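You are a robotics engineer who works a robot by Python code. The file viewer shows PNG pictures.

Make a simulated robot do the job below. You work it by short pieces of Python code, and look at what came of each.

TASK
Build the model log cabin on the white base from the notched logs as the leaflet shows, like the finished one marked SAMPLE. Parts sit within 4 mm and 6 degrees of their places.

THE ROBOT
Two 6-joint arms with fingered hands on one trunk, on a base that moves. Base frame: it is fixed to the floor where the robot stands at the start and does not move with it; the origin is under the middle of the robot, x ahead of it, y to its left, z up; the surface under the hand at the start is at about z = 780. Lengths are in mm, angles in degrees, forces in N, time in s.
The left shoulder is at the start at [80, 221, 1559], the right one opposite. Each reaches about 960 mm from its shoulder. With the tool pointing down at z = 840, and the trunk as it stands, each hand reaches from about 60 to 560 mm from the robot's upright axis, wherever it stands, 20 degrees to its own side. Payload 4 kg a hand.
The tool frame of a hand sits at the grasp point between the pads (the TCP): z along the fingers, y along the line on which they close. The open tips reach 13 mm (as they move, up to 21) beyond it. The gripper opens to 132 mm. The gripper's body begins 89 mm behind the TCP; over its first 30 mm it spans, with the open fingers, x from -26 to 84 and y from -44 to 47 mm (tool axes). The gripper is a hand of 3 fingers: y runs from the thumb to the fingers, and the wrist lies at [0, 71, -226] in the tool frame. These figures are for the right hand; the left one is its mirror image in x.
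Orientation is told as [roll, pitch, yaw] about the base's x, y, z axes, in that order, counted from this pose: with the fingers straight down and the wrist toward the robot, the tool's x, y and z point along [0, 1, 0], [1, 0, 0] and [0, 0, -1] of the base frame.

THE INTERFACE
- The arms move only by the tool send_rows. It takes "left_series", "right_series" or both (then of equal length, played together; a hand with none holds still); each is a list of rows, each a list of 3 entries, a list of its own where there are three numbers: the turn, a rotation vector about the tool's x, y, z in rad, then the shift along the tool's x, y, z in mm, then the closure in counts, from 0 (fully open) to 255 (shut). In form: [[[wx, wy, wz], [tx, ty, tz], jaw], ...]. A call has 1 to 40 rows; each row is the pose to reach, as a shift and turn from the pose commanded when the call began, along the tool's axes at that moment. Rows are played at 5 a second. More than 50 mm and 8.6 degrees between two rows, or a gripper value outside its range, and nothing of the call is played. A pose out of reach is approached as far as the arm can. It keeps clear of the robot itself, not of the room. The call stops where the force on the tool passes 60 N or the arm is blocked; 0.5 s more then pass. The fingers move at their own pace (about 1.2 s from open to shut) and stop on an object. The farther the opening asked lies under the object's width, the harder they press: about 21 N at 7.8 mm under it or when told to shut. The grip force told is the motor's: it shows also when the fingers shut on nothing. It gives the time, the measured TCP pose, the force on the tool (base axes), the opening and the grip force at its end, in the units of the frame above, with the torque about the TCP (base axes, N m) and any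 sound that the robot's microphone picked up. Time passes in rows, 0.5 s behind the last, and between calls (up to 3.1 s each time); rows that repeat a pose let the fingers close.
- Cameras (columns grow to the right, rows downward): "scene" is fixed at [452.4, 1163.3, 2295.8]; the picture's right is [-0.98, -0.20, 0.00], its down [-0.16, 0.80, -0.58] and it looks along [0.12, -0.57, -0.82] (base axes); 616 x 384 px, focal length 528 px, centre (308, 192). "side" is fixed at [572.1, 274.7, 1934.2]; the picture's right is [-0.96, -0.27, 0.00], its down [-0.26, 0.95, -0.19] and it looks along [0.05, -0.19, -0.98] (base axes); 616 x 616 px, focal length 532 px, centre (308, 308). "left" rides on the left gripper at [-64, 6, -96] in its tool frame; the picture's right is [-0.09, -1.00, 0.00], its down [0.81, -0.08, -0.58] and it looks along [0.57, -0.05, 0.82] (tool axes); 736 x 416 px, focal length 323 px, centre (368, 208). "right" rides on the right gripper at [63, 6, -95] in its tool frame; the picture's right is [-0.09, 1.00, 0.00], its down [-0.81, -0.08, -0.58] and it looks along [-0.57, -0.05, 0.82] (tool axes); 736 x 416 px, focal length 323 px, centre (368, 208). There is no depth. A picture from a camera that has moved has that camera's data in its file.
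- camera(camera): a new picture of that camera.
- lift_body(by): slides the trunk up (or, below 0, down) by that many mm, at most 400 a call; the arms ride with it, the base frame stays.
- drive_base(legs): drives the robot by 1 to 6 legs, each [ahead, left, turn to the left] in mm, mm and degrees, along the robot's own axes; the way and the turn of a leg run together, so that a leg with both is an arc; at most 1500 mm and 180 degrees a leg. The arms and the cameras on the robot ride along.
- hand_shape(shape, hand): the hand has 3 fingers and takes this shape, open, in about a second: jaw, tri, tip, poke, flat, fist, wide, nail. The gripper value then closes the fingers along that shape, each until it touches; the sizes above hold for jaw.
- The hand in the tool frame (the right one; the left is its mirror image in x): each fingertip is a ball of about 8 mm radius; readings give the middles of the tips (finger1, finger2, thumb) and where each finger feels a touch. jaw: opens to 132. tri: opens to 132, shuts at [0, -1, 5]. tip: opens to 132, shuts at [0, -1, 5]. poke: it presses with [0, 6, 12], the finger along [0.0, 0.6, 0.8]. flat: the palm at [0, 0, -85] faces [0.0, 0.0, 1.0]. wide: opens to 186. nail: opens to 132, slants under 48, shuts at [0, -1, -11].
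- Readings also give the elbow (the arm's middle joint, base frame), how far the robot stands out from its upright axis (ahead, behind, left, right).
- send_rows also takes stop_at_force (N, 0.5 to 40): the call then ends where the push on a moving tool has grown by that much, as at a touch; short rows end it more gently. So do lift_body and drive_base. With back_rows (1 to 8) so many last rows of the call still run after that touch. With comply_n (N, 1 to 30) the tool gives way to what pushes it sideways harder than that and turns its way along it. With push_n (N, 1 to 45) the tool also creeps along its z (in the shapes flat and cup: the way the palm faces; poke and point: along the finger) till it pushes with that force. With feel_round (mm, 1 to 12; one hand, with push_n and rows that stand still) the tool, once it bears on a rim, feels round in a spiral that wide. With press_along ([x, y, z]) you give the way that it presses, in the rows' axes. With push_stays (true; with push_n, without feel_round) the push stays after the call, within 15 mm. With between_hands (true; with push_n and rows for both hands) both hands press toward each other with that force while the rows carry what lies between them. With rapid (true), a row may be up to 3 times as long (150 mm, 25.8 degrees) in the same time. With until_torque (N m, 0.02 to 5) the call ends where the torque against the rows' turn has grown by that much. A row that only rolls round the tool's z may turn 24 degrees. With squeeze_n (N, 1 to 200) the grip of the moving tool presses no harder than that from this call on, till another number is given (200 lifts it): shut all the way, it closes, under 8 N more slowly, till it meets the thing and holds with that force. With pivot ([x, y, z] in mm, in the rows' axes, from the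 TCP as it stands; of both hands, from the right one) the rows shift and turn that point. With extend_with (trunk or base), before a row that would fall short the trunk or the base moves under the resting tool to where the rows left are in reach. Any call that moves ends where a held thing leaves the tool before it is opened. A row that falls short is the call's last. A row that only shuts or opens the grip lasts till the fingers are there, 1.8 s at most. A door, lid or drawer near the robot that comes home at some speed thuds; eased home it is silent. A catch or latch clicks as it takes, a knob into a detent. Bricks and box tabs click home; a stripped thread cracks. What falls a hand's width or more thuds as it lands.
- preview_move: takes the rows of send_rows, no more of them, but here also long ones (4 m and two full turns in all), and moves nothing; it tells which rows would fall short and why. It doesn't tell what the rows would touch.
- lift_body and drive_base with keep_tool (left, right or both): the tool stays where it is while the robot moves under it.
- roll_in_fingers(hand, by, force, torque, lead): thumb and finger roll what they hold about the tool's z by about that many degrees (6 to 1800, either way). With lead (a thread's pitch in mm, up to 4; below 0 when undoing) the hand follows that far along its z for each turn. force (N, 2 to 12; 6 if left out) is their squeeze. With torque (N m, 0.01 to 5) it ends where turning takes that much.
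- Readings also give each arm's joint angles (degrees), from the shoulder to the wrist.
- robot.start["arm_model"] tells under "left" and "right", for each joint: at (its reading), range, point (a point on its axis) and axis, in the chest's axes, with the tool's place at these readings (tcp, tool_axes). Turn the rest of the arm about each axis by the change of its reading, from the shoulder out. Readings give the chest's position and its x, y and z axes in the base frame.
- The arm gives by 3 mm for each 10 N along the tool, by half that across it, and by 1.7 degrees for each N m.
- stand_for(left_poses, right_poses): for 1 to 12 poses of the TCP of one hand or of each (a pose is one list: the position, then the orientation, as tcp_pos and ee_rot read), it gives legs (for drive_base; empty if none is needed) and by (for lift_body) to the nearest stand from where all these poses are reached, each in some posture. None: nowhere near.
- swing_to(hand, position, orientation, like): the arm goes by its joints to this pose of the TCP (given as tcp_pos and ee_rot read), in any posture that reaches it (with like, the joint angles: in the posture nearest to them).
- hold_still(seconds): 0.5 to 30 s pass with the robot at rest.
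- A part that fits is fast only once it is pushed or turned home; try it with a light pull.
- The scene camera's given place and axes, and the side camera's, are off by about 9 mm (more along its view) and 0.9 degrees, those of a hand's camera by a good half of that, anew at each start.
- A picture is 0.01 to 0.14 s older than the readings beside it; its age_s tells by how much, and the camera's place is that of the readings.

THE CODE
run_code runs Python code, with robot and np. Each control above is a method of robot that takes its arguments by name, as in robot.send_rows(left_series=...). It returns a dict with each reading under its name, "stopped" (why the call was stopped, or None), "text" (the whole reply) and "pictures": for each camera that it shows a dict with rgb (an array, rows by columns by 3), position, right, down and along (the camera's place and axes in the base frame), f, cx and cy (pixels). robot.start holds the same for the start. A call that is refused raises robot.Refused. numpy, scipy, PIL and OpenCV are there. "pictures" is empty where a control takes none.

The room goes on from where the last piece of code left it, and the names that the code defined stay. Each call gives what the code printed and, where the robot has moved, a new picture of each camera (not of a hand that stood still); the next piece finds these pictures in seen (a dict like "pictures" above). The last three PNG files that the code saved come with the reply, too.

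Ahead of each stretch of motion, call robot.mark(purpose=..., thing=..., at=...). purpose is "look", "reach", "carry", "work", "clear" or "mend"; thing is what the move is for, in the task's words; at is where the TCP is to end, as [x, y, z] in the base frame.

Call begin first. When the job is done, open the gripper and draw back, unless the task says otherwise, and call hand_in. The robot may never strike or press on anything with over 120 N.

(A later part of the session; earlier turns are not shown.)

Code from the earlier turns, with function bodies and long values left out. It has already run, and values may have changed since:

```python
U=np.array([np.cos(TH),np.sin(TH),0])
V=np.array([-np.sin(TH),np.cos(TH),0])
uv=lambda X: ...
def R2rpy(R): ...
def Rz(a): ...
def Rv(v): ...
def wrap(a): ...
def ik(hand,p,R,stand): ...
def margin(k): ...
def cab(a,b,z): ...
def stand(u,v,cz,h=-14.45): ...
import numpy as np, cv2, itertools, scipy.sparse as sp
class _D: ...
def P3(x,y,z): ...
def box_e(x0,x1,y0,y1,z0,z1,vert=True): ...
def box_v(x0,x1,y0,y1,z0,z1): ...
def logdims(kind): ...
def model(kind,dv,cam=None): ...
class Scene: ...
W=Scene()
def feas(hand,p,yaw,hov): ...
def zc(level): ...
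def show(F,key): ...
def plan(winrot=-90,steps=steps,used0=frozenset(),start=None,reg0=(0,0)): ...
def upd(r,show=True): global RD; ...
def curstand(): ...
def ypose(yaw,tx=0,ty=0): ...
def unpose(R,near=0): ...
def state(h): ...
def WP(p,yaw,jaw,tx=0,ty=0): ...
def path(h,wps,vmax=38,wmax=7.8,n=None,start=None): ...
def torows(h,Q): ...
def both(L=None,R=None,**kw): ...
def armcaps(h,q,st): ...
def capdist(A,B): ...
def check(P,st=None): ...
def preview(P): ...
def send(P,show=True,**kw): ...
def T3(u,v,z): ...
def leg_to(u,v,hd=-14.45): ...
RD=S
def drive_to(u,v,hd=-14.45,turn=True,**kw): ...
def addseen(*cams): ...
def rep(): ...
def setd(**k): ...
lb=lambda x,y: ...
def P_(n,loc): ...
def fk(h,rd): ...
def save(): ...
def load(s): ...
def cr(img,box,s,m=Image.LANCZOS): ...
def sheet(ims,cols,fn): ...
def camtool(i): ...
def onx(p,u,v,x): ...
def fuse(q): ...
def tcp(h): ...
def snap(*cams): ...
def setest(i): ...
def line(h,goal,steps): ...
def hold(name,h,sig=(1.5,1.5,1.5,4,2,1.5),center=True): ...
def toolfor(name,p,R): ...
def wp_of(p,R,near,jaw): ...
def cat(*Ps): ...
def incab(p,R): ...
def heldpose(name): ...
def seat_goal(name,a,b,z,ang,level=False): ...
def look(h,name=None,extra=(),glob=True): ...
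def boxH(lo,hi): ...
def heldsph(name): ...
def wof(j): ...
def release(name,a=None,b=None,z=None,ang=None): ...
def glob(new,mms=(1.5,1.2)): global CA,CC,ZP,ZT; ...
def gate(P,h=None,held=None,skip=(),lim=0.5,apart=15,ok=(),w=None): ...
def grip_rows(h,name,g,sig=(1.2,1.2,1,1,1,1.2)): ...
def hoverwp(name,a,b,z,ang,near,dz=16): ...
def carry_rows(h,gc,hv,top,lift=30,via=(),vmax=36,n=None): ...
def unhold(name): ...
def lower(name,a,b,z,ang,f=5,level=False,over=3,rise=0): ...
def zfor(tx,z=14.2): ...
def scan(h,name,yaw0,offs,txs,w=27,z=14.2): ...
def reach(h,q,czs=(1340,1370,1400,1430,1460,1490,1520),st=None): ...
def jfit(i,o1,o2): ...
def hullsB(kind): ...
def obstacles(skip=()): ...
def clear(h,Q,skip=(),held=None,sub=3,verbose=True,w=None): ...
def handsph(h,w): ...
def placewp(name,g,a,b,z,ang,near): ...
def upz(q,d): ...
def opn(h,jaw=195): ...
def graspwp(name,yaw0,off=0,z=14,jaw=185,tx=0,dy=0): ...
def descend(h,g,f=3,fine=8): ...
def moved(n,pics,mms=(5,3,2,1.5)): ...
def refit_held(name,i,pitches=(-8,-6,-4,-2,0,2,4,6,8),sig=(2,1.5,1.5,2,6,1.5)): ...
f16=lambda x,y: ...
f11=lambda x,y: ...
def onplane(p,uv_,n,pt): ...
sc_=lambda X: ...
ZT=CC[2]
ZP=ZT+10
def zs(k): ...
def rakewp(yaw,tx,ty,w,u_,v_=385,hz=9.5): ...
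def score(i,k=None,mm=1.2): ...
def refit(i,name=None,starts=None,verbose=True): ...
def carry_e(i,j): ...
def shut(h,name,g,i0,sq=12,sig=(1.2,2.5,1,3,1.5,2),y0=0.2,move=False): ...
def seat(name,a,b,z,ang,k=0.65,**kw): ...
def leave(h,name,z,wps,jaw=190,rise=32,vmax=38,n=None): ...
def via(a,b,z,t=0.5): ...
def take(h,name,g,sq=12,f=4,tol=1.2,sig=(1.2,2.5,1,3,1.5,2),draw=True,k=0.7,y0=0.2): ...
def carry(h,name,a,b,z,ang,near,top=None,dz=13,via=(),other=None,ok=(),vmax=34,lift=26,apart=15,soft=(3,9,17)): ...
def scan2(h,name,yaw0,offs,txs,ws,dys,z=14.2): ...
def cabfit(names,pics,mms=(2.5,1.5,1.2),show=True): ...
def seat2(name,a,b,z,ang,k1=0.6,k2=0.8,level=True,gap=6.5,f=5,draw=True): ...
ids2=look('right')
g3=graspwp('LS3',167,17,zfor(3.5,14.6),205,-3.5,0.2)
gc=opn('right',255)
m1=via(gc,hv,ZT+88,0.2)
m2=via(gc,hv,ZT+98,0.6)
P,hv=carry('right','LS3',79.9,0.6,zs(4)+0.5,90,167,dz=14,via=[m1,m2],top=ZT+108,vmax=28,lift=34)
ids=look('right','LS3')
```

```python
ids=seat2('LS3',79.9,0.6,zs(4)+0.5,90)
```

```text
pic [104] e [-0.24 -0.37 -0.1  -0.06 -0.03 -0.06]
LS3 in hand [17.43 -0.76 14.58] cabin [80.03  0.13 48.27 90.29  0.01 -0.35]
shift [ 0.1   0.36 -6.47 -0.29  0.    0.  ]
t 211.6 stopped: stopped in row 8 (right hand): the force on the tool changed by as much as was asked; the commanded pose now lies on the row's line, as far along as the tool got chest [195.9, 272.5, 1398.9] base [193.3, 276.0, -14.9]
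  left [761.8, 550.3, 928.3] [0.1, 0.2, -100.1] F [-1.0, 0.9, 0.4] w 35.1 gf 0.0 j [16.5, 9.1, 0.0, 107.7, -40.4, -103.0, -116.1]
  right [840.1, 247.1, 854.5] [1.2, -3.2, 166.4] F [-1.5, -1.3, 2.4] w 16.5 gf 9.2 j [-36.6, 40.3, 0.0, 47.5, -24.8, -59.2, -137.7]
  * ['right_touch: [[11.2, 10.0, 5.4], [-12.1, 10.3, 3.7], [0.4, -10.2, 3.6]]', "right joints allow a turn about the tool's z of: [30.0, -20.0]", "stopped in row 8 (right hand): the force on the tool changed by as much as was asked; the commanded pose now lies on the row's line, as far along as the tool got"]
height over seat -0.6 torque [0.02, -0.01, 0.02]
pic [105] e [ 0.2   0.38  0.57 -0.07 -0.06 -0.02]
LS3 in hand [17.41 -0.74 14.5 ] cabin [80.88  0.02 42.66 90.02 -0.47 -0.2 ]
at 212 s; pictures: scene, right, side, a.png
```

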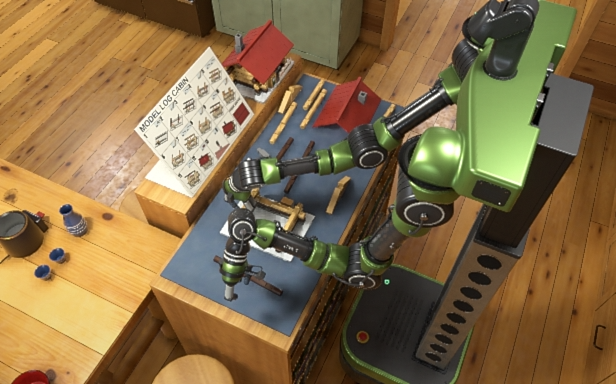

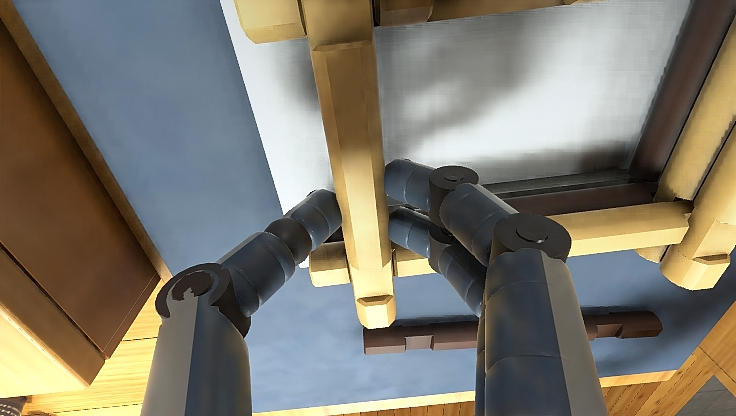

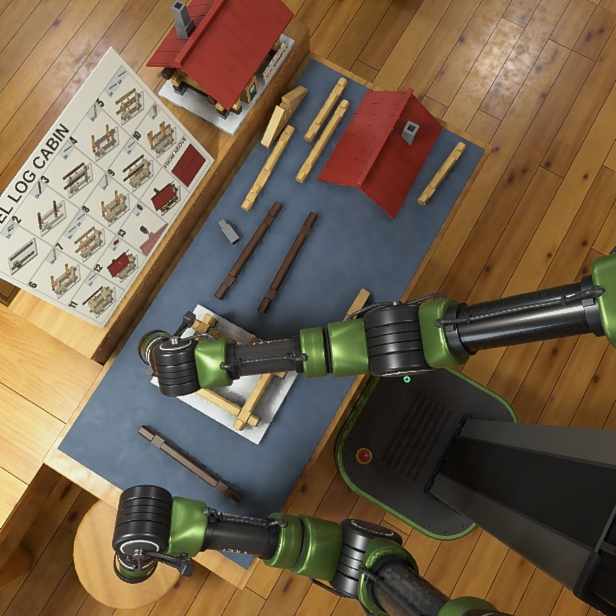

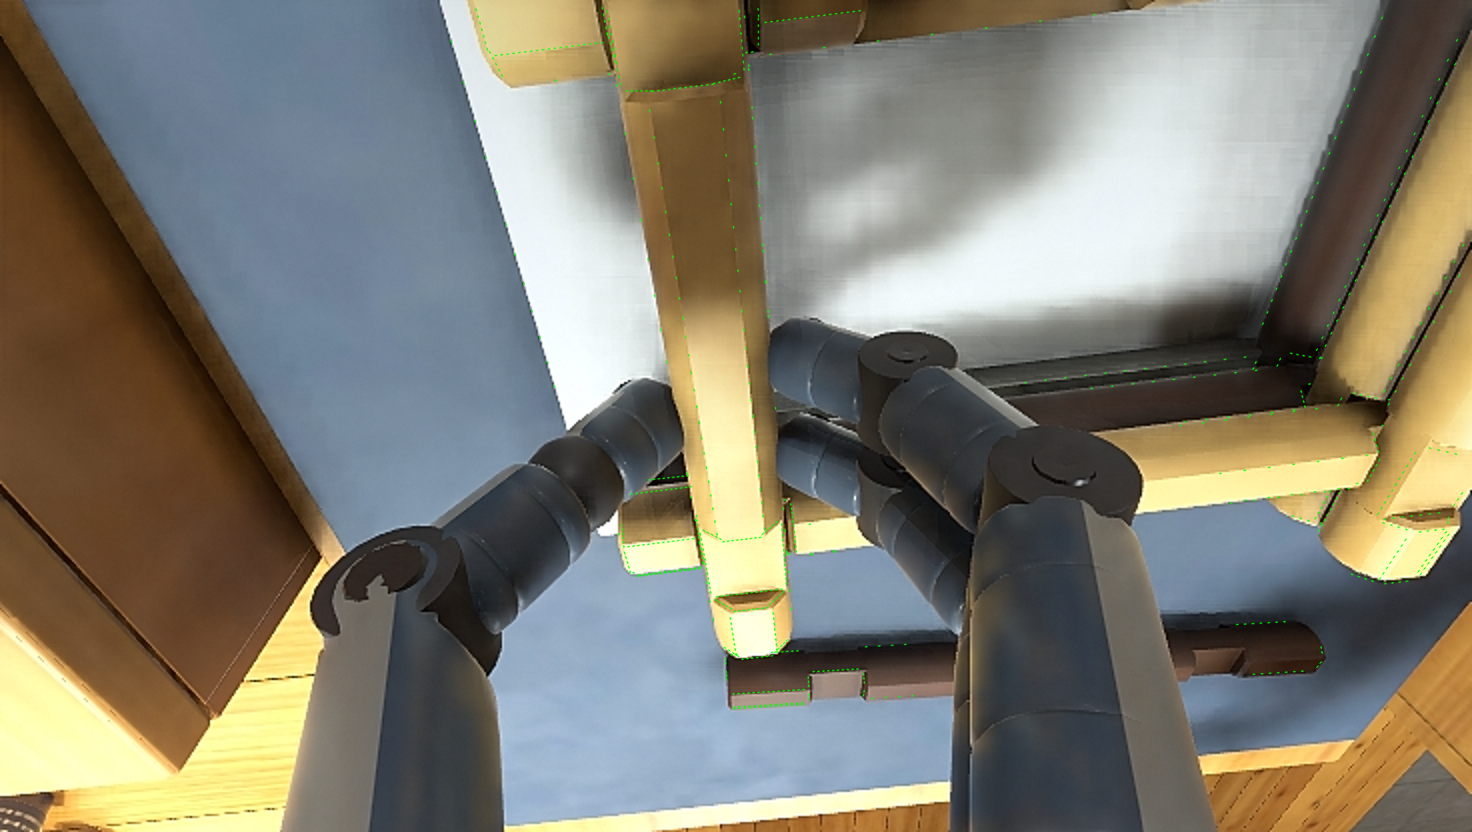

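```python
czs=(1310,1340,1370,1400,1430,1460)
for v_ in (20,-30,-80):
    st=stand(118,v_,1400);print('v',v_)
    print(' R LW2 ',end='');reach('right',graspwp('LW2',167,-28,15,200),czs,st)
    print(' L 7F  ',end='');reach('left',WP(cab(20,-55,ZP+zs(5)+15),-103.4,255),czs,st)
    print(' L 7F+ ',end='');reach('left',WP(cab(20,-55,ZP+zs(5)+55),-103.4,255),czs,st)
    print(' L LL2 ',end='');reach('left',graspwp('LL2',-193,26,15,200),czs,st)
    print(' R LL2 ',end='');reach('right',graspwp('LL2',167,26,15,200),czs,st)
    print(' L 7B  ',end='');reach('left',WP(cab(-26,55,ZP+zs(5)+15),-103.4,255),czs,st)
    print(' L 7B+ ',end='');reach('left',WP(cab(-26,55,ZP+zs(5)+50),-103.4,255),czs,st)
    print(' L LS5 ',end='');reach('left',graspwp('LS5',-193,0,15,200),czs,st)
    print(' R LS6 ',end='');reach('right',graspwp('LS6',167,15,15,200),czs,st)
scan2('right','LW2',167,[-34,-28,-22],[0,3],[29],[0],z=14.8)
scan2('left','LL2',-193,[20,26,32,40],[0,-3],[27],[0],z=14.8)
```

```text
v 20
 R LW2 1310:7(0.90,-59,-165) 1340:8(0.92,-54,-164) 1370:9(0.94,-48,-163) 1400:11(0.96,-42,-161) 1430:3(0.99,-34,-158) 1460:-6(1.01,-23,-150)
 L 7F  1310:9(0.75,-106,112) 1340:12(0.77,-103,109) 1370:16(0.79,-99,106) 1400:19(0.81,-96,103) 1430:23(0.83,-92,100) 1460:27(0.86,-88,97)
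 L 7F+ 1310:5(0.73,-110,116) 1340:8(0.75,-107,113) 1370:11(0.77,-104,110) 1400:15(0.78,-100,107) 1430:18(0.80,-97,104) 1460:22(0.83,-93,101)
 L LL2 1310:32(0.91,-65,140) 1340:25(0.93,-60,137) 1370:17(0.95,-55,134) 1400:9(0.97,-49,130) 1430:-0(1.00,-40,122) 1460:-10(1.02,-34,114)
 R LL2 1310:3(0.80,-67,-169) 1340:4(0.82,-63,-168) 1370:4(0.84,-58,-168) 1400:5(0.86,-53,-167) 1430:6(0.89,-48,-166) 1460:8(0.91,-42,-164)
 L 7B  1310:16(0.73,-99,123) 1340:19(0.75,-96,120) 1370:23(0.77,-92,117) 1400:27(0.79,-88,114) 1430:31(0.81,-84,111) 1460:35(0.84,-80,108)
 L 7B+ 1310:12(0.71,-103,126) 1340:15(0.73,-100,123) 1370:19(0.74,-96,120) 1400:22(0.76,-93,118) 1430:26(0.78,-89,115) 1460:30(0.81,-85,112)
 L LS5 1310:30(0.77,-85,127) 1340:34(0.79,-81,124) 1370:38(0.81,-77,122) 1400:42(0.84,-73,119) 1430:45(0.86,-68,116) 1460:42(0.89,-64,112)
 R LS6 1310:-7(0.82,-65,-179) 1340:-6(0.84,-60,-178) 1370:-6(0.87,-55,-178) 1400:-6(0.89,-50,-178) 1430:-6(0.91,-45,-178) 1460:-6(0.94,-38,-178)
v -30
 R LW2 1310:13(0.92,-57,-159) 1340:14(0.94,-52,-158) 1370:13(0.96,-46,-156) 1400:5(0.98,-39,-153) 1430:-4(1.01,-27,-144) 1460:-13(1.03,-25,-142)
 L 7F  1310:13(0.76,-102,116) 1340:16(0.78,-99,113) 1370:20(0.80,-95,110) 1400:23(0.82,-92,107) 1430:27(0.84,-88,104) 1460:31(0.87,-84,100)
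 L 7F+ 1310:8(0.74,-107,119) 1340:12(0.76,-103,117) 1370:15(0.78,-100,114) 1400:19(0.79,-96,111) 1430:22(0.81,-93,108) 1460:26(0.84,-89,105)
 L LL2 1310:26(0.88,-66,146) 1340:28(0.90,-62,144) 1370:30(0.92,-57,141) 1400:21(0.94,-52,138) 1430:12(0.96,-46,134) 1460:2(0.99,-38,127)
 R LL2 1310:9(0.81,-67,-163) 1340:10(0.83,-63,-162) 1370:11(0.85,-58,-161) 1400:12(0.88,-53,-160) 1430:14(0.90,-48,-158) 1460:16(0.93,-42,-156)
 L 7B  1310:20(0.75,-95,126) 1340:23(0.77,-92,123) 1370:27(0.79,-88,120) 1400:31(0.81,-84,118) 1430:35(0.83,-80,115) 1460:39(0.86,-76,112)
 L 7B+ 1310:16(0.74,-99,129) 1340:19(0.75,-96,126) 1370:23(0.77,-92,124) 1400:27(0.79,-88,121) 1430:30(0.81,-85,118) 1460:34(0.83,-81,115)
 L LS5 1310:30(0.72,-85,131) 1340:34(0.74,-81,128) 1370:38(0.76,-77,126) 1400:42(0.79,-73,123) 1430:46(0.82,-69,120) 1460:48(0.85,-64,117)
 R LS6 1310:-1(0.83,-65,-173) 1340:-0(0.85,-60,-172) 1370:0(0.87,-55,-172) 1400:1(0.89,-50,-171) 1430:2(0.92,-44,-170) 1460:3(0.94,-38,-169)
v -80
 R LW2 1310:18(0.95,-55,-153) 1340:11(0.97,-49,-151) 1370:4(0.99,-42,-147) 1400:-4(1.01,-31,-139) 1430:-13(1.03,-29,-137) 1460:-22(1.05,-28,-135)
 L 7F  1310:17(0.78,-98,119) 1340:20(0.80,-95,116) 1370:24(0.82,-91,113) 1400:28(0.84,-87,110) 1430:31(0.86,-84,107) 1460:35(0.88,-80,104)
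 L 7F+ 1310:12(0.76,-103,122) 1340:16(0.78,-99,120) 1370:19(0.79,-96,117) 1400:23(0.81,-92,114) 1430:26(0.83,-89,111) 1460:30(0.85,-85,108)
 L LL2 1310:21(0.85,-67,151) 1340:23(0.87,-63,149) 1370:25(0.89,-58,147) 1400:27(0.91,-53,145) 1430:23(0.94,-47,142) 1460:13(0.96,-41,138)
 R LL2 1310:14(0.83,-67,-158) 1340:16(0.85,-62,-156) 1370:17(0.87,-58,-155) 1400:19(0.90,-53,-153) 1430:21(0.92,-47,-151) 1460:20(0.95,-41,-148)
 L 7B  1310:24(0.79,-91,128) 1340:28(0.80,-87,126) 1370:31(0.82,-84,123) 1400:35(0.84,-80,120) 1430:39(0.86,-76,118) 1460:44(0.89,-71,115)
 L 7B+ 1310:20(0.77,-95,131) 1340:23(0.78,-92,129) 1370:27(0.80,-88,126) 1400:31(0.82,-84,124) 1430:35(0.84,-80,121) 1460:39(0.86,-76,118)
 L LS5 1310:30(0.67,-85,134) 1340:34(0.69,-81,132) 1370:39(0.72,-76,129) 1400:43(0.75,-72,127) 1430:47(0.78,-68,124) 1460:51(0.81,-63,121)
 R LS6 1310:5(0.84,-65,-167) 1340:6(0.86,-60,-166) 1370:7(0.88,-55,-165) 1400:8(0.90,-50,-164) 1430:9(0.93,-44,-163) 1460:11(0.95,-38,-161)
LW2 off -34 tx 0 w 29 dy 0 [('table', 1.9), ('G2', 2.3), ('shelf', 11.7)]
LW2 off -34 tx 3 w 29 dy 0 [('table', 1.6), ('G2', 2.7), ('shelf', 14.5)]
LW2 off -28 tx 0 w 29 dy 0 [('table', 1.9), ('G2', 8.2), ('shelf', 12.0)]
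LW2 off -28 tx 3 w 29 dy 0 [('table', 1.6), ('G2', 8.5), ('shelf', 14.8)]
LW2 off -22 tx 0 w 29 dy 0 [('table', 1.9), ('shelf', 12.4), ('sample', 13.4)]
LW2 off -22 tx 3 w 29 dy 0 [('table', 1.6), ('G2', 14.3), ('shelf', 15.2)]
LL2 off 20 tx 0 w 27 dy 0 [('LS6', -1.5), ('table', 1.9), ('ROOF', 2.2)]
LL2 off 20 tx -3 w 27 dy 0 [('LS6', -1.5), ('table', 1.6), ('ROOF', 3.7)]
LL2 off 26 tx 0 w 27 dy 0 [('table', 1.9), ('ROOF', 2.3), ('LS6', 4.5)]
LL2 off 26 tx -3 w 27 dy 0 [('table', 1.6), ('ROOF', 3.8), ('LS6', 4.5)]
LL2 off 32 tx 0 w 27 dy 0 [('table', 1.9), ('ROOF', 2.3), ('LS6', 10.4)]
LL2 off 32 tx -3 w 27 dy 0 [('table', 1.6), ('ROOF', 3.9), ('LS6', 10.5)]
LL2 off 40 tx 0 w 27 dy 0 [('table', 1.9), ('ROOF', 2.4), ('LS6', 18.4)]
LL2 off 40 tx -3 w 27 dy 0 [('table', 1.6), ('ROOF', 4.0), ('LS6', 18.4)]
at 212 s; pictures: none, as the robot has not moved
```

```python
st=stand(118,-45,1355)
print(ypose(75.55,-90,0).round(2),V)
def mg(h,q,st):
    k=ik(h,q[:3],ypose(*q[3:6]),st[:3]+(st[3],));return margin(k),k
for u_ in (560,620,680):
  for dv in (-40,0,60):
    for z_ in (150,250):
        o=[]
        for txr in (-75,-90,-105):
            qr=WP(T3(u_-28,-45+dv,ZT+z_),75.55,255,txr);ql=WP(T3(u_+20,-45+dv,ZT+z_),-104.45,255,-180-txr)
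            a,ka=mg('right',qr,st);b,kb=mg('left',ql,st);o.append(f"{txr}: R{a:.0f} {np.round(ka['j'][3:]).astype(int)} L{b:.0f} {np.round(kb['j'][3:]).astype(int)}")
        print(u_,dv,z_,' | '.join(o))
print([ (j['range']) for j in robot.start['arm_model']['right']['joints']] if 'joints' in robot.start['arm_model']['right'] else robot.start['arm_model']['right'])
```

```text
[[-0.97  0.    0.25]
 [ 0.25  0.    0.97]
 [ 0.    1.   -0.  ]] [0.24953504 0.96836577 0.        ]
560 -40 150 -75: R6 [  37 -109  -80] L28 [-65 -87  87] | -90: R11 [  51 -104  -85] L21 [-50 -94  78] | -105: R16 [ 65 -99 -92] L13 [ -35 -102   70]
560 -40 250 -75: R-8 [  43 -123  -67] L21 [-65 -94  72] | -90: R1 [  56 -114  -71] L11 [ -52 -104   65] | -105: R9 [  69 -106  -76] L-0 [ -39 -115   60]
560 0 150 -75: R9 [  36 -106  -74] L22 [-65 -93  89] | -90: R17 [ 51 -98 -81] L17 [-51 -98  81] | -105: R22 [ 65 -93 -89] L10 [ -36 -105   75]
560 0 250 -75: R-5 [  41 -120  -62] L15 [ -67 -100   74] | -90: R6 [  54 -109  -67] L7 [ -54 -108   68] | -105: R15 [  67 -100  -74] L-4 [ -41 -119   64]
560 60 150 -75: R15 [  34 -100  -67] L14 [ -65 -101   93] | -90: R24 [ 49 -91 -75] L10 [ -51 -105   87] | -105: R31 [ 65 -84 -85] L5 [ -38 -110   82]
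560 60 250 -75: R1 [  38 -114  -56] L8 [ -69 -107   78] | -90: R13 [  51 -102  -61] L0 [ -56 -115   73] | -105: R24 [ 64 -91 -70] L-8 [ -43 -123   70]
620 -40 150 -75: R7 [  37 -108  -80] L28 [-65 -87  89] | -90: R13 [  51 -102  -85] L22 [-50 -93  79] | -105: R17 [ 65 -98 -92] L14 [ -35 -101   73]
620 -40 250 -75: R-6 [  42 -121  -68] L21 [-65 -94  74] | -90: R3 [  55 -112  -71] L12 [ -52 -103   67] | -105: R10 [  68 -105  -77] L1 [ -38 -114   63]
620 0 150 -75: R10 [  36 -105  -75] L23 [-65 -92  91] | -90: R17 [ 51 -98 -81] L18 [-50 -97  83] | -105: R22 [ 65 -93 -90] L11 [ -36 -104   77]
620 0 250 -75: R-3 [  41 -118  -64] L16 [-66 -99  76] | -90: R7 [  54 -108  -68] L8 [ -53 -107   70] | -105: R16 [ 67 -99 -74] L-1 [ -40 -116   66]
620 60 150 -75: R15 [  35 -100  -69] L16 [-65 -99  95] | -90: R24 [ 49 -91 -76] L12 [ -51 -103   88] | -105: R30 [ 65 -85 -86] L7 [ -37 -108   83]
620 60 250 -75: R1 [  38 -114  -59] L10 [ -68 -105   79] | -90: R13 [  51 -102  -63] L3 [ -55 -112   74] | -105: R23 [ 64 -92 -71] L-6 [ -42 -121   72]
680 -40 150 -75: R9 [  37 -106  -81] L29 [-65 -86  93] | -90: R15 [  51 -100  -86] L24 [-50 -91  83] | -105: R19 [ 65 -96 -94] L16 [-35 -99  76]
680 -40 250 -75: R-4 [  41 -119  -70] L22 [-65 -93  77] | -90: R5 [  54 -110  -73] L14 [ -51 -101   70] | -105: R12 [  67 -103  -78] L4 [ -37 -111   66]
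680 0 150 -75: R11 [  36 -104  -77] L25 [-65 -90  95] | -90: R18 [ 50 -97 -83] L20 [-50 -95  85] | -105: R24 [ 65 -91 -92] L14 [ -36 -101   79]
680 0 250 -75: R-1 [  40 -116  -67] L18 [-66 -97  79] | -90: R9 [  53 -106  -70] L10 [ -52 -105   73] | -105: R17 [ 66 -98 -76] L2 [ -39 -113   70]
680 60 150 -75: R16 [ 35 -99 -71] L19 [-64 -96  98] | -90: R24 [ 50 -91 -78] L15 [ -50 -100   90] | -105: R30 [ 65 -85 -88] L10 [ -36 -105   85]
680 60 250 -75: R3 [  37 -112  -62] L12 [ -67 -103   82] | -90: R14 [  51 -101  -66] L6 [ -54 -109   77] | -105: R23 [ 64 -92 -73] L-2 [ -40 -117   75]
{'at': [0.0, 38.83, 0.0, 37.13, 0.0, -115.83, 0.0], 'range': [[-107.0, 107.0], [-66.0, 124.0], [0.0, 0.0], [2.0, 147.0], [-164.0, 164.0], [-115.0, 115.0], [-172.0, 172.0]], 'point': [[74.0, -220.8, 104.0], [74.4, -220.8, 0.4], [145.3, -220.8, -87.0], [340.0, -220.8, -267.0], [437.2, -220.8, -330.0], [663.0, -220.9, -385.6], [618.4, -220.9, -439.5]], 'axis': [[0.0036, 0.0, -1.0], [-0.0001, -1.0, 0.0], [0.0, 0.0, 0.0], [-0.0001, -1.0, 0.0], [0.971, 0.0, -0.2392], [0.0, -1.0, 0.0], [-0.6383, 0.0, -0.7698]], 'slides': [False, False, False, False, False, False, False], 'tcp': [593.7, -220.9, -611.7], 'tool_axes': [[0.0, 1.0, 0.0], [1.0, 0.0, 0.0059], [0.0059, 0.0, -1.0]]}
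at 212 s; pictures: none, as the robot has not moved
```

```python
st=curstand();cur=uv(np.array([st[0],st[1],st[3]]));DV=-40-cur[1];DZ=1356-st[3]
gw=graspwp('LW2',167,-28,15.0,196);hv=upz(gw,30)
pre=hv.copy();pre[:3]+=-DV*V-45*U;pre[2]=ZT+112;print(uv(pre[:3]),DV,DZ)
s=opn('right',190)
QR=leave('right','LS3',zs(4)+1.0,[via(s,pre,ZT+110,0.4),pre],jaw=192,rise=34,vmax=28)
parkL=WP(T3(660,cur[1]+385,ZT+195),-102,188,-12)
QL=path('left',[parkL],n=len(QR))
P={'left':QL,'right':QR};gate(P,ok=('LS3',));preview(P)
robot.mark(purpose='reach',thing='second window log (step 7)',at=[float(x) for x in gw[:3]])
r=send(P)
r=drive_to(118,-40)
r=upd(robot.lift_body(by=float(round(1356-curstand()[3]))))
ids=look('right',extra=('side',));W.draw(ids[0],None,2,'a.png');print((hv-state('right')).round(1))
```

```text
[792.1 319.8 901.1] -352.8 -42.90000000000009
rows 9 arms apart 101 {'left': (np.float64(2.2), 8, 2, [17.0, 22.0, 101.0, 30.0, -113.0, 119.0]), 'right': (np.float64(13.7), 8, 5, [23.0, 31.0, 70.0, -14.0, -64.0, -158.0])}
clear []
clear [('LS3', 5.8, 0.0), ('LL1', 10.7, 0.0), ('LS1', 12.6, 0.0), ('DM2', 22.9, 0.0), ('DS1', 28.5, 0.0), ('BASE', 37.1, 0.0), ('LW1', 37.7, 4.3)]
every row is in reach
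left fingertips at the last pose, as now bent (base frame): [[795.0, 487.0, 984.0], [819.0, 482.0, 984.0], [818.0, 535.0, 974.0]]
right fingertips at the last pose, as now bent (base frame): [[829.0, 103.0, 895.0], [834.0, 126.0, 895.0], [863.0, 109.0, 896.0]]
t 214.0 stopped: None chest [196.2, 272.2, 1399.0] base [193.3, 276.0, -14.9]
  left [812.2, 511.3, 984.5] [-0.2, -12.0, -101.9] F [-0.1, 0.0, -0.4] w 35.1 gf 0.0 j [17.5, 21.5, 0.0, 102.2, -29.6, -113.1, -118.9]
  right [846.7, 111.9, 897.9] [0.5, -0.1, 169.0] F [-0.5, 0.8, 0.7] w 30.3 gf 0.2 j [-23.7, 30.8, 0.0, 70.8, -14.4, -63.9, -158.3]
  * ["left joints allow a turn about the tool's z of: [60.0, 0.0]", "right joints allow a turn about the tool's z of: [90.0, -10.0]"]
t 217.1 stopped: None chest [111.2, -70.1, 1398.6] base [105.2, -70.1, -14.5]
  left [725.7, 169.2, 982.8] [-0.2, -12.1, -101.6] F [0.5, -0.1, -0.7] w 35.1 gf 0.1 j [17.5, 21.5, 0.0, 102.1, -29.6, -113.0, -118.8]
  right [760.3, -229.1, 898.7] [0.2, -0.1, 169.1] F [-0.1, -0.8, -0.3] w 30.3 gf 0.1 j [-23.6, 30.8, 0.0, 70.8, -14.2, -64.0, -158.3]
stand [ 120.2  -40.1 1398.6] -14.6
t 218.4 stopped: None chest [110.6, -70.4, 1357.2] base [105.2, -70.1, -14.5]
  left [723.5, 168.3, 940.1] [-0.2, -12.0, -101.6] F [1.0, 1.0, -0.4] w 35.1 gf 0.1 j [17.5, 21.4, 0.0, 102.2, -29.6, -113.0, -118.8]
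  right [761.1, -229.3, 857.0] [0.2, -0.1, 169.2] F [-0.3, -0.3, 0.7] w 30.2 gf 0.0 j [-23.6, 30.9, 0.0, 70.7, -14.2, -63.9, -158.3]
pic [106, 107] e [ 0.51  0.66 -0.17  0.03  0.08 -0.04]
[ 41.3 -12.1 -22.9  -0.3   0.2  -0.1   0. ]
at 218 s; pictures: scene, right, left, side, a.png
```

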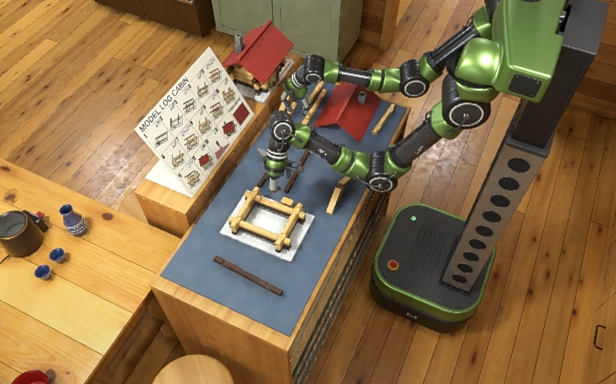

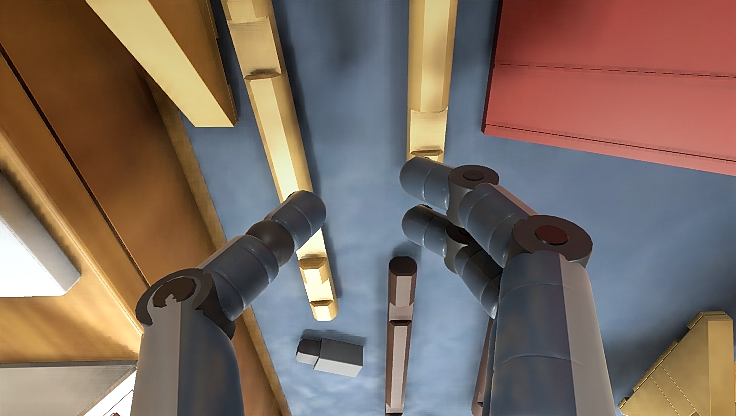

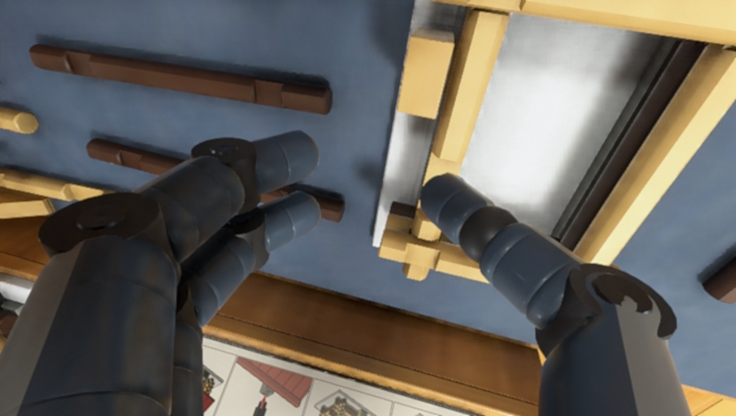

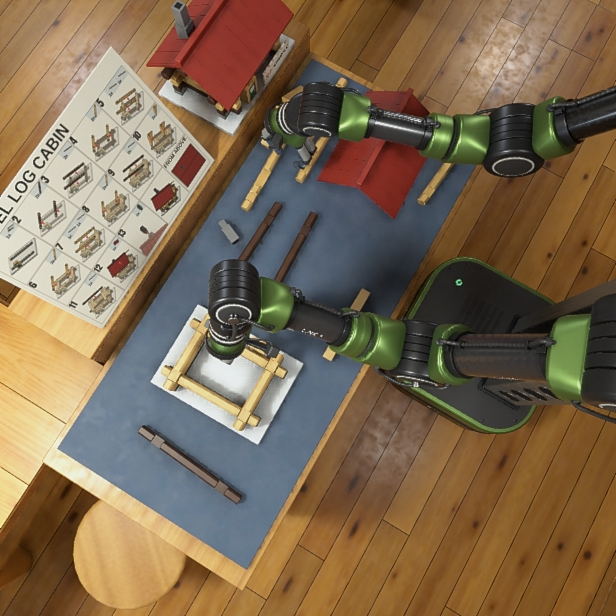

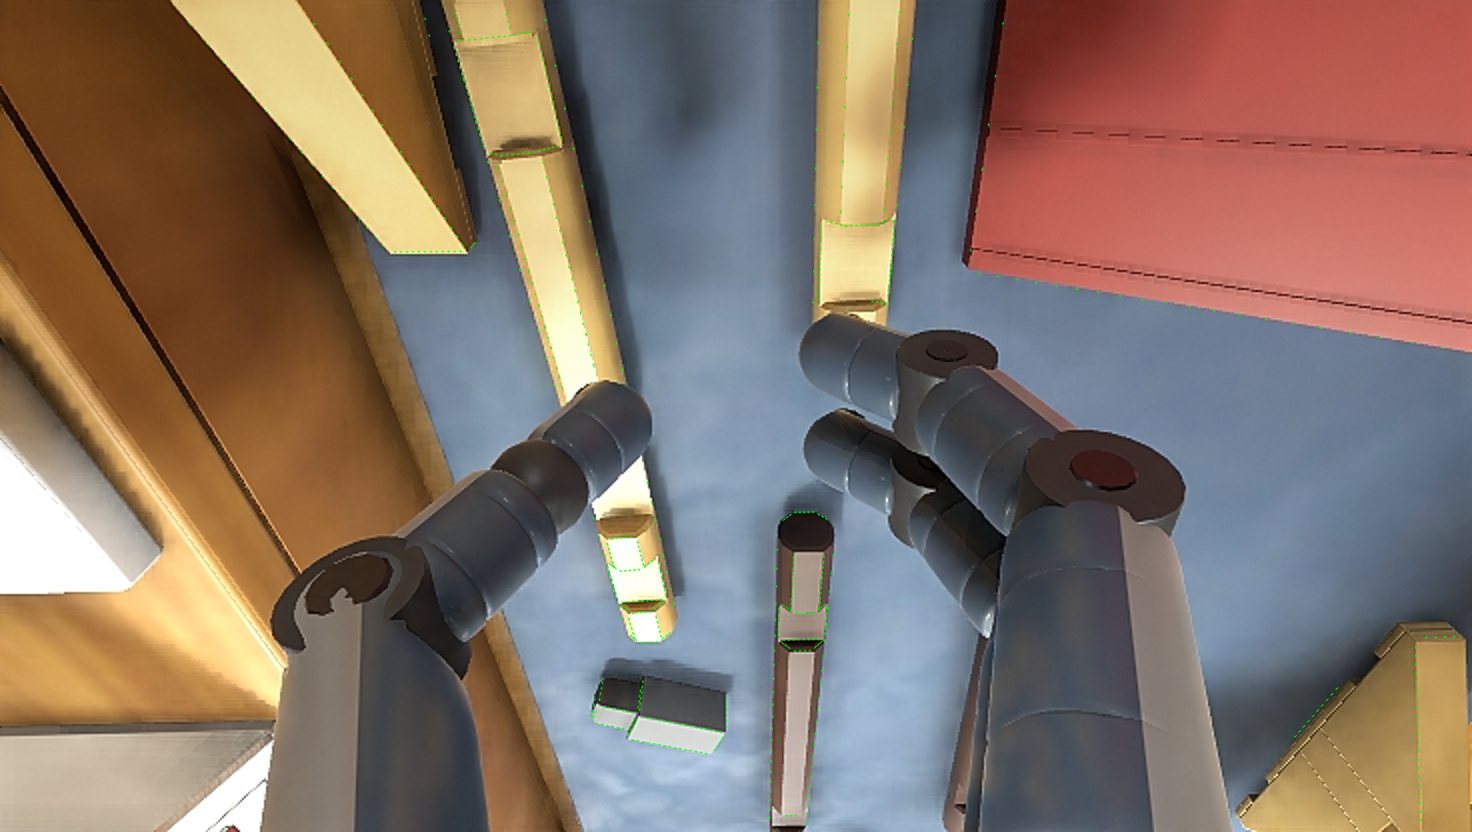

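```python
for n in ('LW2','LL2','G2'):moved(n,ids[:1],mms=(2,1.2))
setest(ids[0]);gw=graspwp('LW2',167,-29,15.0,196);hv=upz(gw,25);s=state('right')
Q=path('right',[via(s,hv,hv[2]+14,0.75),hv],vmax=18);P={'right':Q};gate(P)
r=send(P,show=False);ids=look('right');moved('LW2',ids,mms=(2,1.2));gw=graspwp('LW2',167,-29,15.0,196)
ids=take('right','LW2',gw,sq=10);print(RD['right_fingertips'])
```

```text
LW2 moved [-0.4  0.9  0. ] 0.0
LL2 moved [-0.1 -0.1  0. ] 0.0
G2 moved [-0.3  0.9  0. ] -0.2
rows 4 arms apart 240 {'right': (np.float64(13.7), 0, 6, [22.0, 39.0, 52.0, -15.0, -53.0, -157.0])}
clear [('sample', 12.9, 3.0), ('LW2', 16.4, 3.0), ('shelf', 18.2, 3.0), ('G2', 22.2, 3.0), ('table', 27.1, 3.0), ('LL2', 36.8, 0.3)]
pic [108] e [-0.74  1.45 -0.33 -0.05  0.01  0.03]
LW2 moved [0.1 0.5 0. ] 0.1
clear [('table', 2.1, 7.0), ('LW2', 4.8, 6.7), ('G2', 7.5, 7.0), ('shelf', 11.9, 2.7), ('sample', 12.9, 1.0), ('LL2', 22.2, 7.0)]
shift [  0.2   0.4 -24.7   0.2  -0.1  -0.1]
t 221.8 stopped: None chest [111.0, -71.2, 1356.2] base [105.2, -70.1, -14.5]
  left [723.8, 168.2, 939.6] [-0.2, -12.0, -101.6] F [-0.3, 0.4, 0.9] w 35.1 gf 0.2 j [17.5, 21.3, 0.0, 102.2, -29.6, -113.0, -118.8]
  right [803.0, -241.9, 804.0] [0.2, 0.1, 169.1] F [-0.8, 0.1, -0.3] w 30.2 gf 0.0 j [-21.9, 39.4, 0.0, 47.1, -15.6, -48.7, -155.6]
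  * ["right joints allow a turn about the tool's z of: [40.0, -10.0]"]
pic [109] e [ 0.4   1.57 -0.52  0.   -0.08  0.03]
left to go [-0.5  0.3  1.  -0.3 -0.1 -0.1]
t 223.2 stopped: None chest [111.0, -71.2, 1356.2] base [105.2, -70.1, -14.5]
  left [723.8, 168.2, 939.6] [-0.2, -12.0, -101.6] F [-0.6, 0.5, 0.4] w 35.1 gf 0.0 j [17.5, 21.4, 0.0, 102.2, -29.6, -113.0, -118.8]
  right [802.9, -242.0, 804.0] [0.1, 0.1, 169.1] F [0.6, 0.2, 0.0] w 17.4 gf 10.0 j [-21.8, 39.4, 0.0, 47.1, -15.6, -48.8, -155.7]
  * ['left_mean force: [0.18, -0.03, -0.03]', 'right_mean force: [-0.06, 0.09, 0.05]', 'right_touch: [[12.1, 10.9, 4.2], [-11.8, 10.9, 5.2], [0.1, -8.6, 4.1]]', "right joints allow a turn about the tool's z of: [40.0, -10.0]"]
LW2 in hand [-29.79   0.58   4.61] cabin [ 156.13 -436.6   -10.08   92.63    0.18   -2.2 ] score 130
[[11.7, 16.5, 3.6], [-12.4, 17.3, 5.1], [0.1, -16.6, 3.3]]
at 223 s; pictures: scene, right, side, a.png
```

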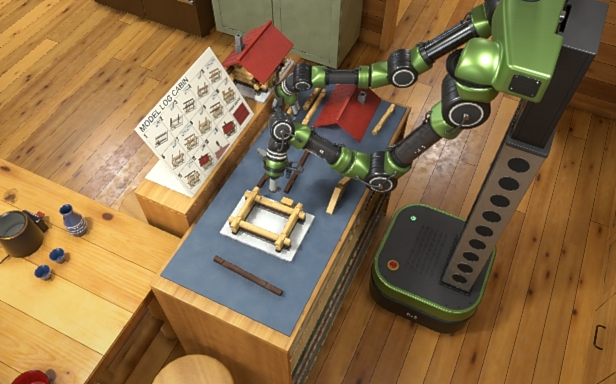

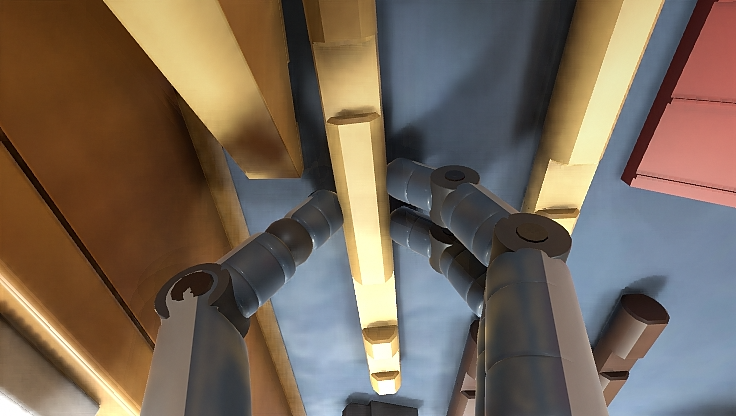

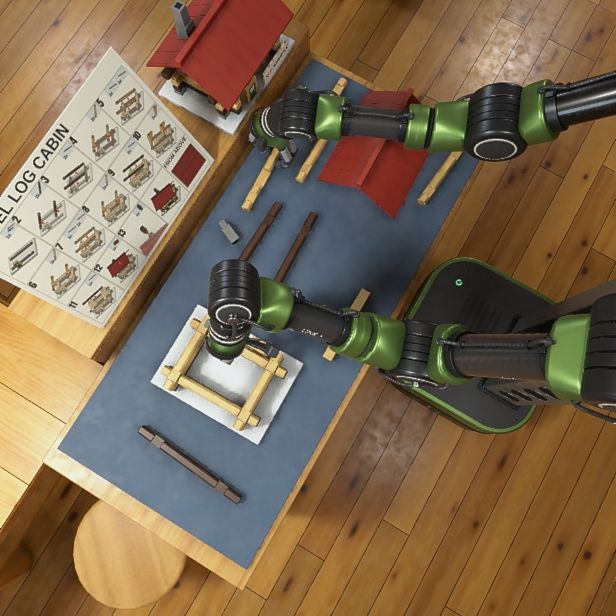

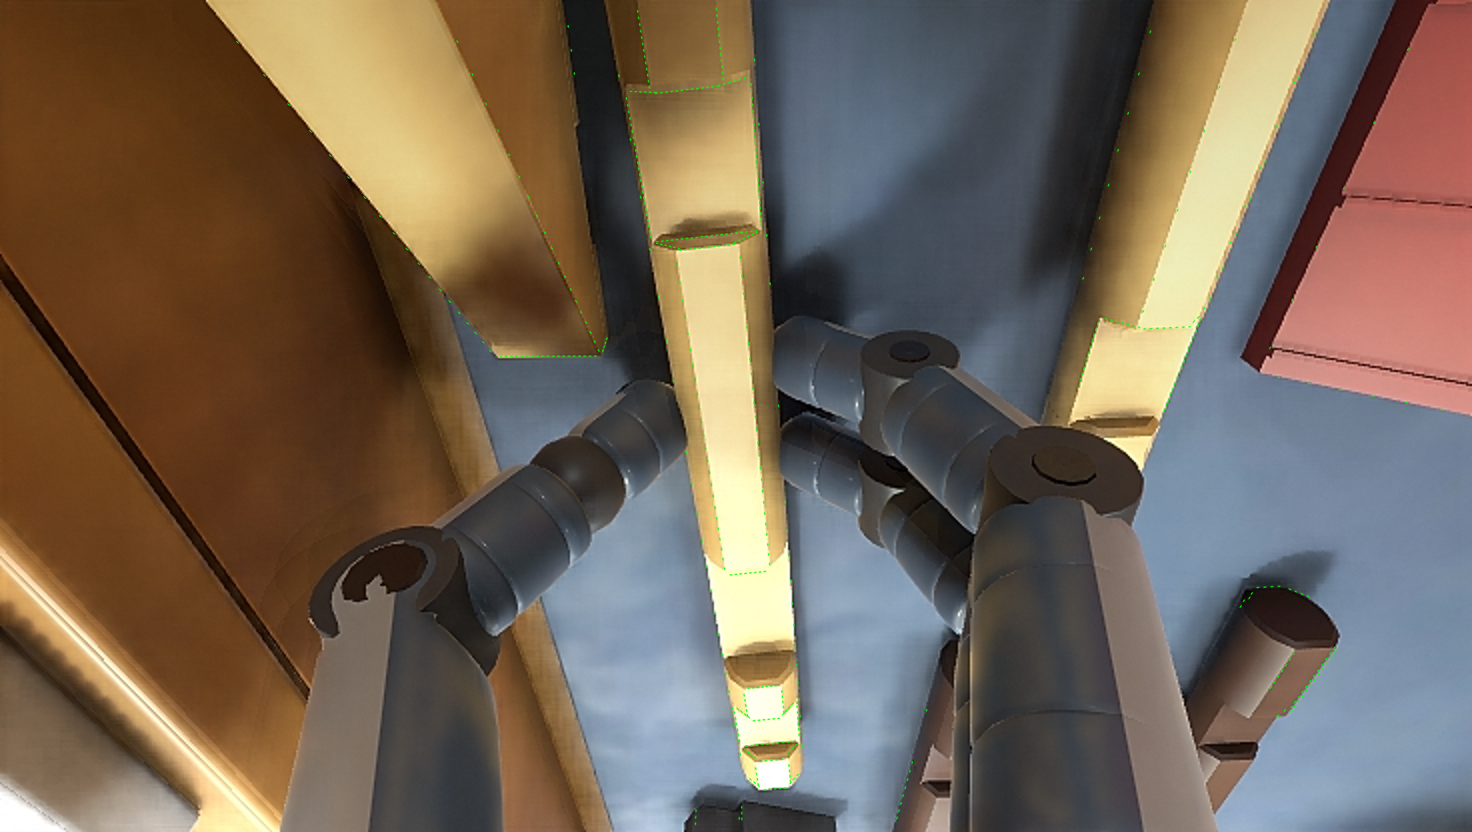

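```python
def hh(qL,qR,wL=None,wR=None,held=None):
    A=handsph('left',wL or wof(qL[6]));B=handsph('right',wR or wof(qR[6]))
    XA=qL[:3]+A[:,:3]@ypose(*qL[3:6]).T;XB=qR[:3]+B[:,:3]@ypose(*qR[3:6]).T
    return (np.linalg.norm(XA[:,None]-XB[None],axis=2)-A[:,3][:,None]-B[:,3][None]).min()
HU,HV,HZ=735,-5,150
qR=WP(T3(HU-30,HV-4.6,ZT+HZ),75.55,255,-90)
qL=WP(T3(HU+20,HV+5.5,ZT+HZ),-104.45,172,-90)
print('hands apart at hand-over',hh(qL,qR,18,18),hh(qL,qR,43,18),hh(qL,qR,18,43))
gc=opn('right',255);pre=np.array([upz(gc,d) for d in (3,9,19)]);up=upz(gc,55);up[:3]-=6*U
m1=WP(T3(785,-25,ZT+118),140,255,-22);m2=WP(T3(735,-15,ZT+143),105,255,-56)
QR=np.vstack([pre,path('right',[up,m1,m2,qR],start=pre[-1],vmax=30,wmax=7.0)]);print(len(QR))
pL=qL.copy();pL[:3]+=42*V;sL=state('left')
mL=via(sL,pL,ZT+140,0.5)
QL=np.vstack([np.tile(sL,(4,1)),path('left',[mL,pL],n=len(QR)-4)])
P={'left':QL,'right':QR};print(check(P));clear('right',QR,held='LW2');clear('left',QL)
print([round(hh(a,b,None,18)) for a,b in zip(QL,QR)])
st=curstand();print([round(mg('right',q,st)[0]) for q in QR]);print([round(mg('left',q,st)[0]) for q in QL])
preview(P)
```

```text
hands apart at hand-over 9.415572259706263 10.947966101204164 10.947966101204162
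25
rows 25 arms apart 16 {'left': (np.float64(-2.4), 9, 4, [9.0, 29.0, 61.0, -50.0, -97.0, 96.0]), 'right': (np.float64(10.2), 18, 7, [3.0, 19.0, 76.0, 50.0, -91.0, -83.0])}
(np.float64(15.940933754464425), np.float64(-2.3518427389167016))
clear [('*table', 2.1, 0.0), ('table', 4.1, 0.0), ('*G2', 8.6, 0.0), ('G2', 9.2, 0.0), ('shelf', 15.6, 0.0), ('sample', 16.6, 0.3), ('*LS6', 28.7, 0.3)]
clear []
[250, 248, 244, 240, 230, 220, 216, 215, 218, 224, 212, 197, 179, 163, 148, 134, 120, 106, 93, 80, 67, 56, 46, 38, 35]
[16, 16, 15, 14, 13, 18, 23, 27, 26, 23, 22, 21, 20, 17, 15, 13, 11, 10, 10, 11, 12, 14, 17, 21, 24]
[2, 2, 2, 2, 1, 0, -1, -2, -2, -2, -2, -2, -1, -1, 0, 2, 3, 5, 6, 8, 10, 12, 14, 17, 18]
left hand would fall short: row 8, 9, 10, 11, 12, 13, 14 (row 8: joint 5 at its end (1 is at the shoulder); short by 16.0 mm and 4.0 degrees; another posture of the arm reaches the last pose; with extend_with the robot looks for a place from which the rows are in reach)
left fingertips at the last pose, as now bent (base frame): [[730.0, -149.0, 965.0], [753.0, -155.0, 965.0], [741.0, -151.0, 913.0]]
right fingertips at the last pose, as now bent (base frame): [[670.0, -178.0, 957.0], [693.0, -184.0, 957.0], [681.0, -183.0, 924.0]]
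at 223 s; pictures: scene, side
```

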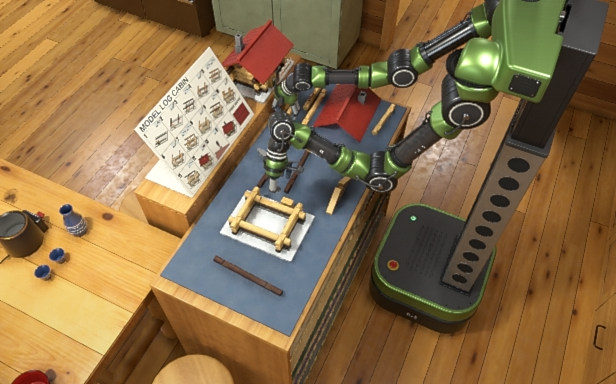

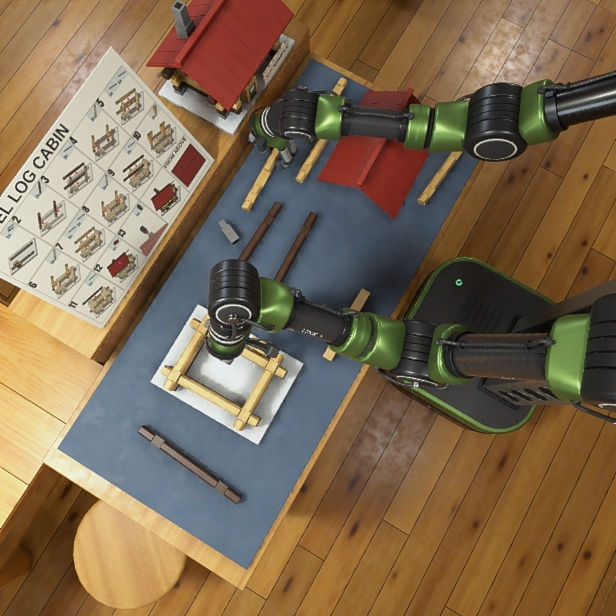

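```python
m0=via(sL,pL,ZT+142,0.25);m0[3]=-114;mL=via(sL,pL,ZT+138,0.55);mL[3]=-118
QL=np.vstack([np.tile(sL,(4,1)),path('left',[m0,mL,pL],n=len(QR)-4)])
P={'left':QL,'right':QR};print(check(P));clear('left',QL)
print([round(hh(a,b,None,18)) for a,b in zip(QL,QR)]);print([round(mg('left',q,st)[0]) for q in QL])
preview(P)
```

```text
rows 25 arms apart 16 {'left': (np.float64(-0.2), 11, 4, [9.0, 29.0, 61.0, -50.0, -97.0, 96.0]), 'right': (np.float64(10.2), 18, 7, [3.0, 19.0, 76.0, 50.0, -91.0, -83.0])}
(np.float64(15.940933754464453), np.float64(-0.2044898164596134))
clear []
[250, 248, 244, 240, 230, 220, 215, 214, 216, 220, 217, 201, 182, 165, 148, 132, 116, 101, 87, 75, 65, 54, 45, 38, 35]
[2, 2, 2, 2, 2, 2, 1, 1, 1, 0, 0, 0, 0, 0, 1, 2, 3, 4, 5, 7, 9, 11, 14, 16, 18]
every row is in reach
left fingertips at the last pose, as now bent (base frame): [[730.0, -149.0, 965.0], [753.0, -155.0, 965.0], [741.0, -151.0, 913.0]]
right fingertips at the last pose, as now bent (base frame): [[670.0, -178.0, 957.0], [693.0, -184.0, 957.0], [681.0, -183.0, 924.0]]
at 223 s; pictures: scene, side
```

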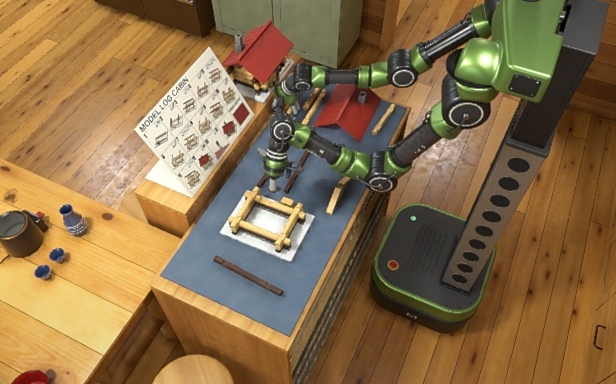

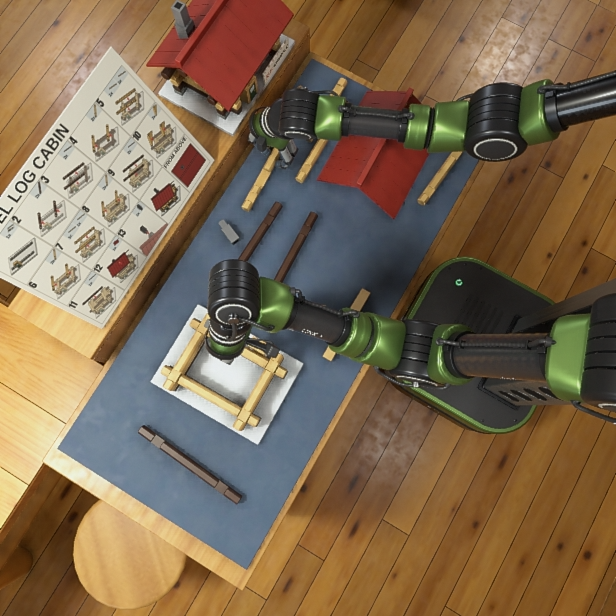

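```python
m0=via(sL,pL,ZT+120,0.25);m0[3]=-116;mL=via(sL,pL,ZT+118,0.55);mL[3]=-120
QL=np.vstack([np.tile(sL,(4,1)),path('left',[m0,mL,pL],n=len(QR)-4)])
P={'left':QL,'right':QR};d_,m_=check(P);c=clear('left',QL)
print([round(mg('left',q,st)[0]) for q in QL]);assert m_>1.5 and min(c.values())>20
robot.mark(purpose='carry',thing='second window log: turn it over from hand to hand',at=[float(x) for x in qR[:3]])
r=send(P)
ids=look('right','LW2',extra=('left','side'));W.fit(ids[1:2],mms=(2.5,1.5,1.2),cams=False,dims=False,free=[]);setest(ids[1])
W.draw(ids[0],None,2,'a.png');W.draw(ids[1],None,2,'b.png')
```

```text
rows 25 arms apart 16 {'left': (np.float64(2.0), 0, 4, [9.0, 29.0, 61.0, -50.0, -97.0, 96.0]), 'right': (np.float64(10.2), 18, 7, [3.0, 19.0, 76.0, 50.0, -91.0, -83.0])}
clear []
[2, 2, 2, 2, 2, 3, 4, 4, 4, 4, 3, 3, 3, 3, 4, 5, 6, 7, 8, 9, 11, 12, 14, 16, 18]
t 229.5 stopped: None chest [110.1, -71.2, 1355.5] base [105.2, -70.1, -14.5]
  left [743.3, -147.5, 939.5] [134.7, -89.8, 120.9] F [0.4, -1.5, 0.1] w 43.1 gf 0.1 j [9.4, 29.5, 0.0, 60.8, 49.8, -97.1, -96.0]
  right [680.2, -185.7, 941.3] [106.7, -89.7, -31.4] F [-0.3, -0.6, 0.0] w 16.1 gf 9.8 j [-3.2, 19.0, 0.0, 77.1, 50.0, -91.5, -83.1]
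  * ['right_touch: [[12.1, 9.6, 5.3], [-11.4, 9.9, 5.1], [-0.1, -10.1, 3.6]]', "left joints allow a turn about the tool's z of: [80.0, -50.0]", "right joints allow a turn about the tool's z of: [50.0, -80.0]"]
pic [111, 112, 113] e [-0.3   0.3  -0.18 -0.02  0.04  0.08]
LW2 in hand [-29.82  -0.65  14.53] cabin [  56.11 -427.15  141.12   -1.19    0.51   89.69]
at 229 s; pictures: scene, right, left, side, a.png, b.png
```

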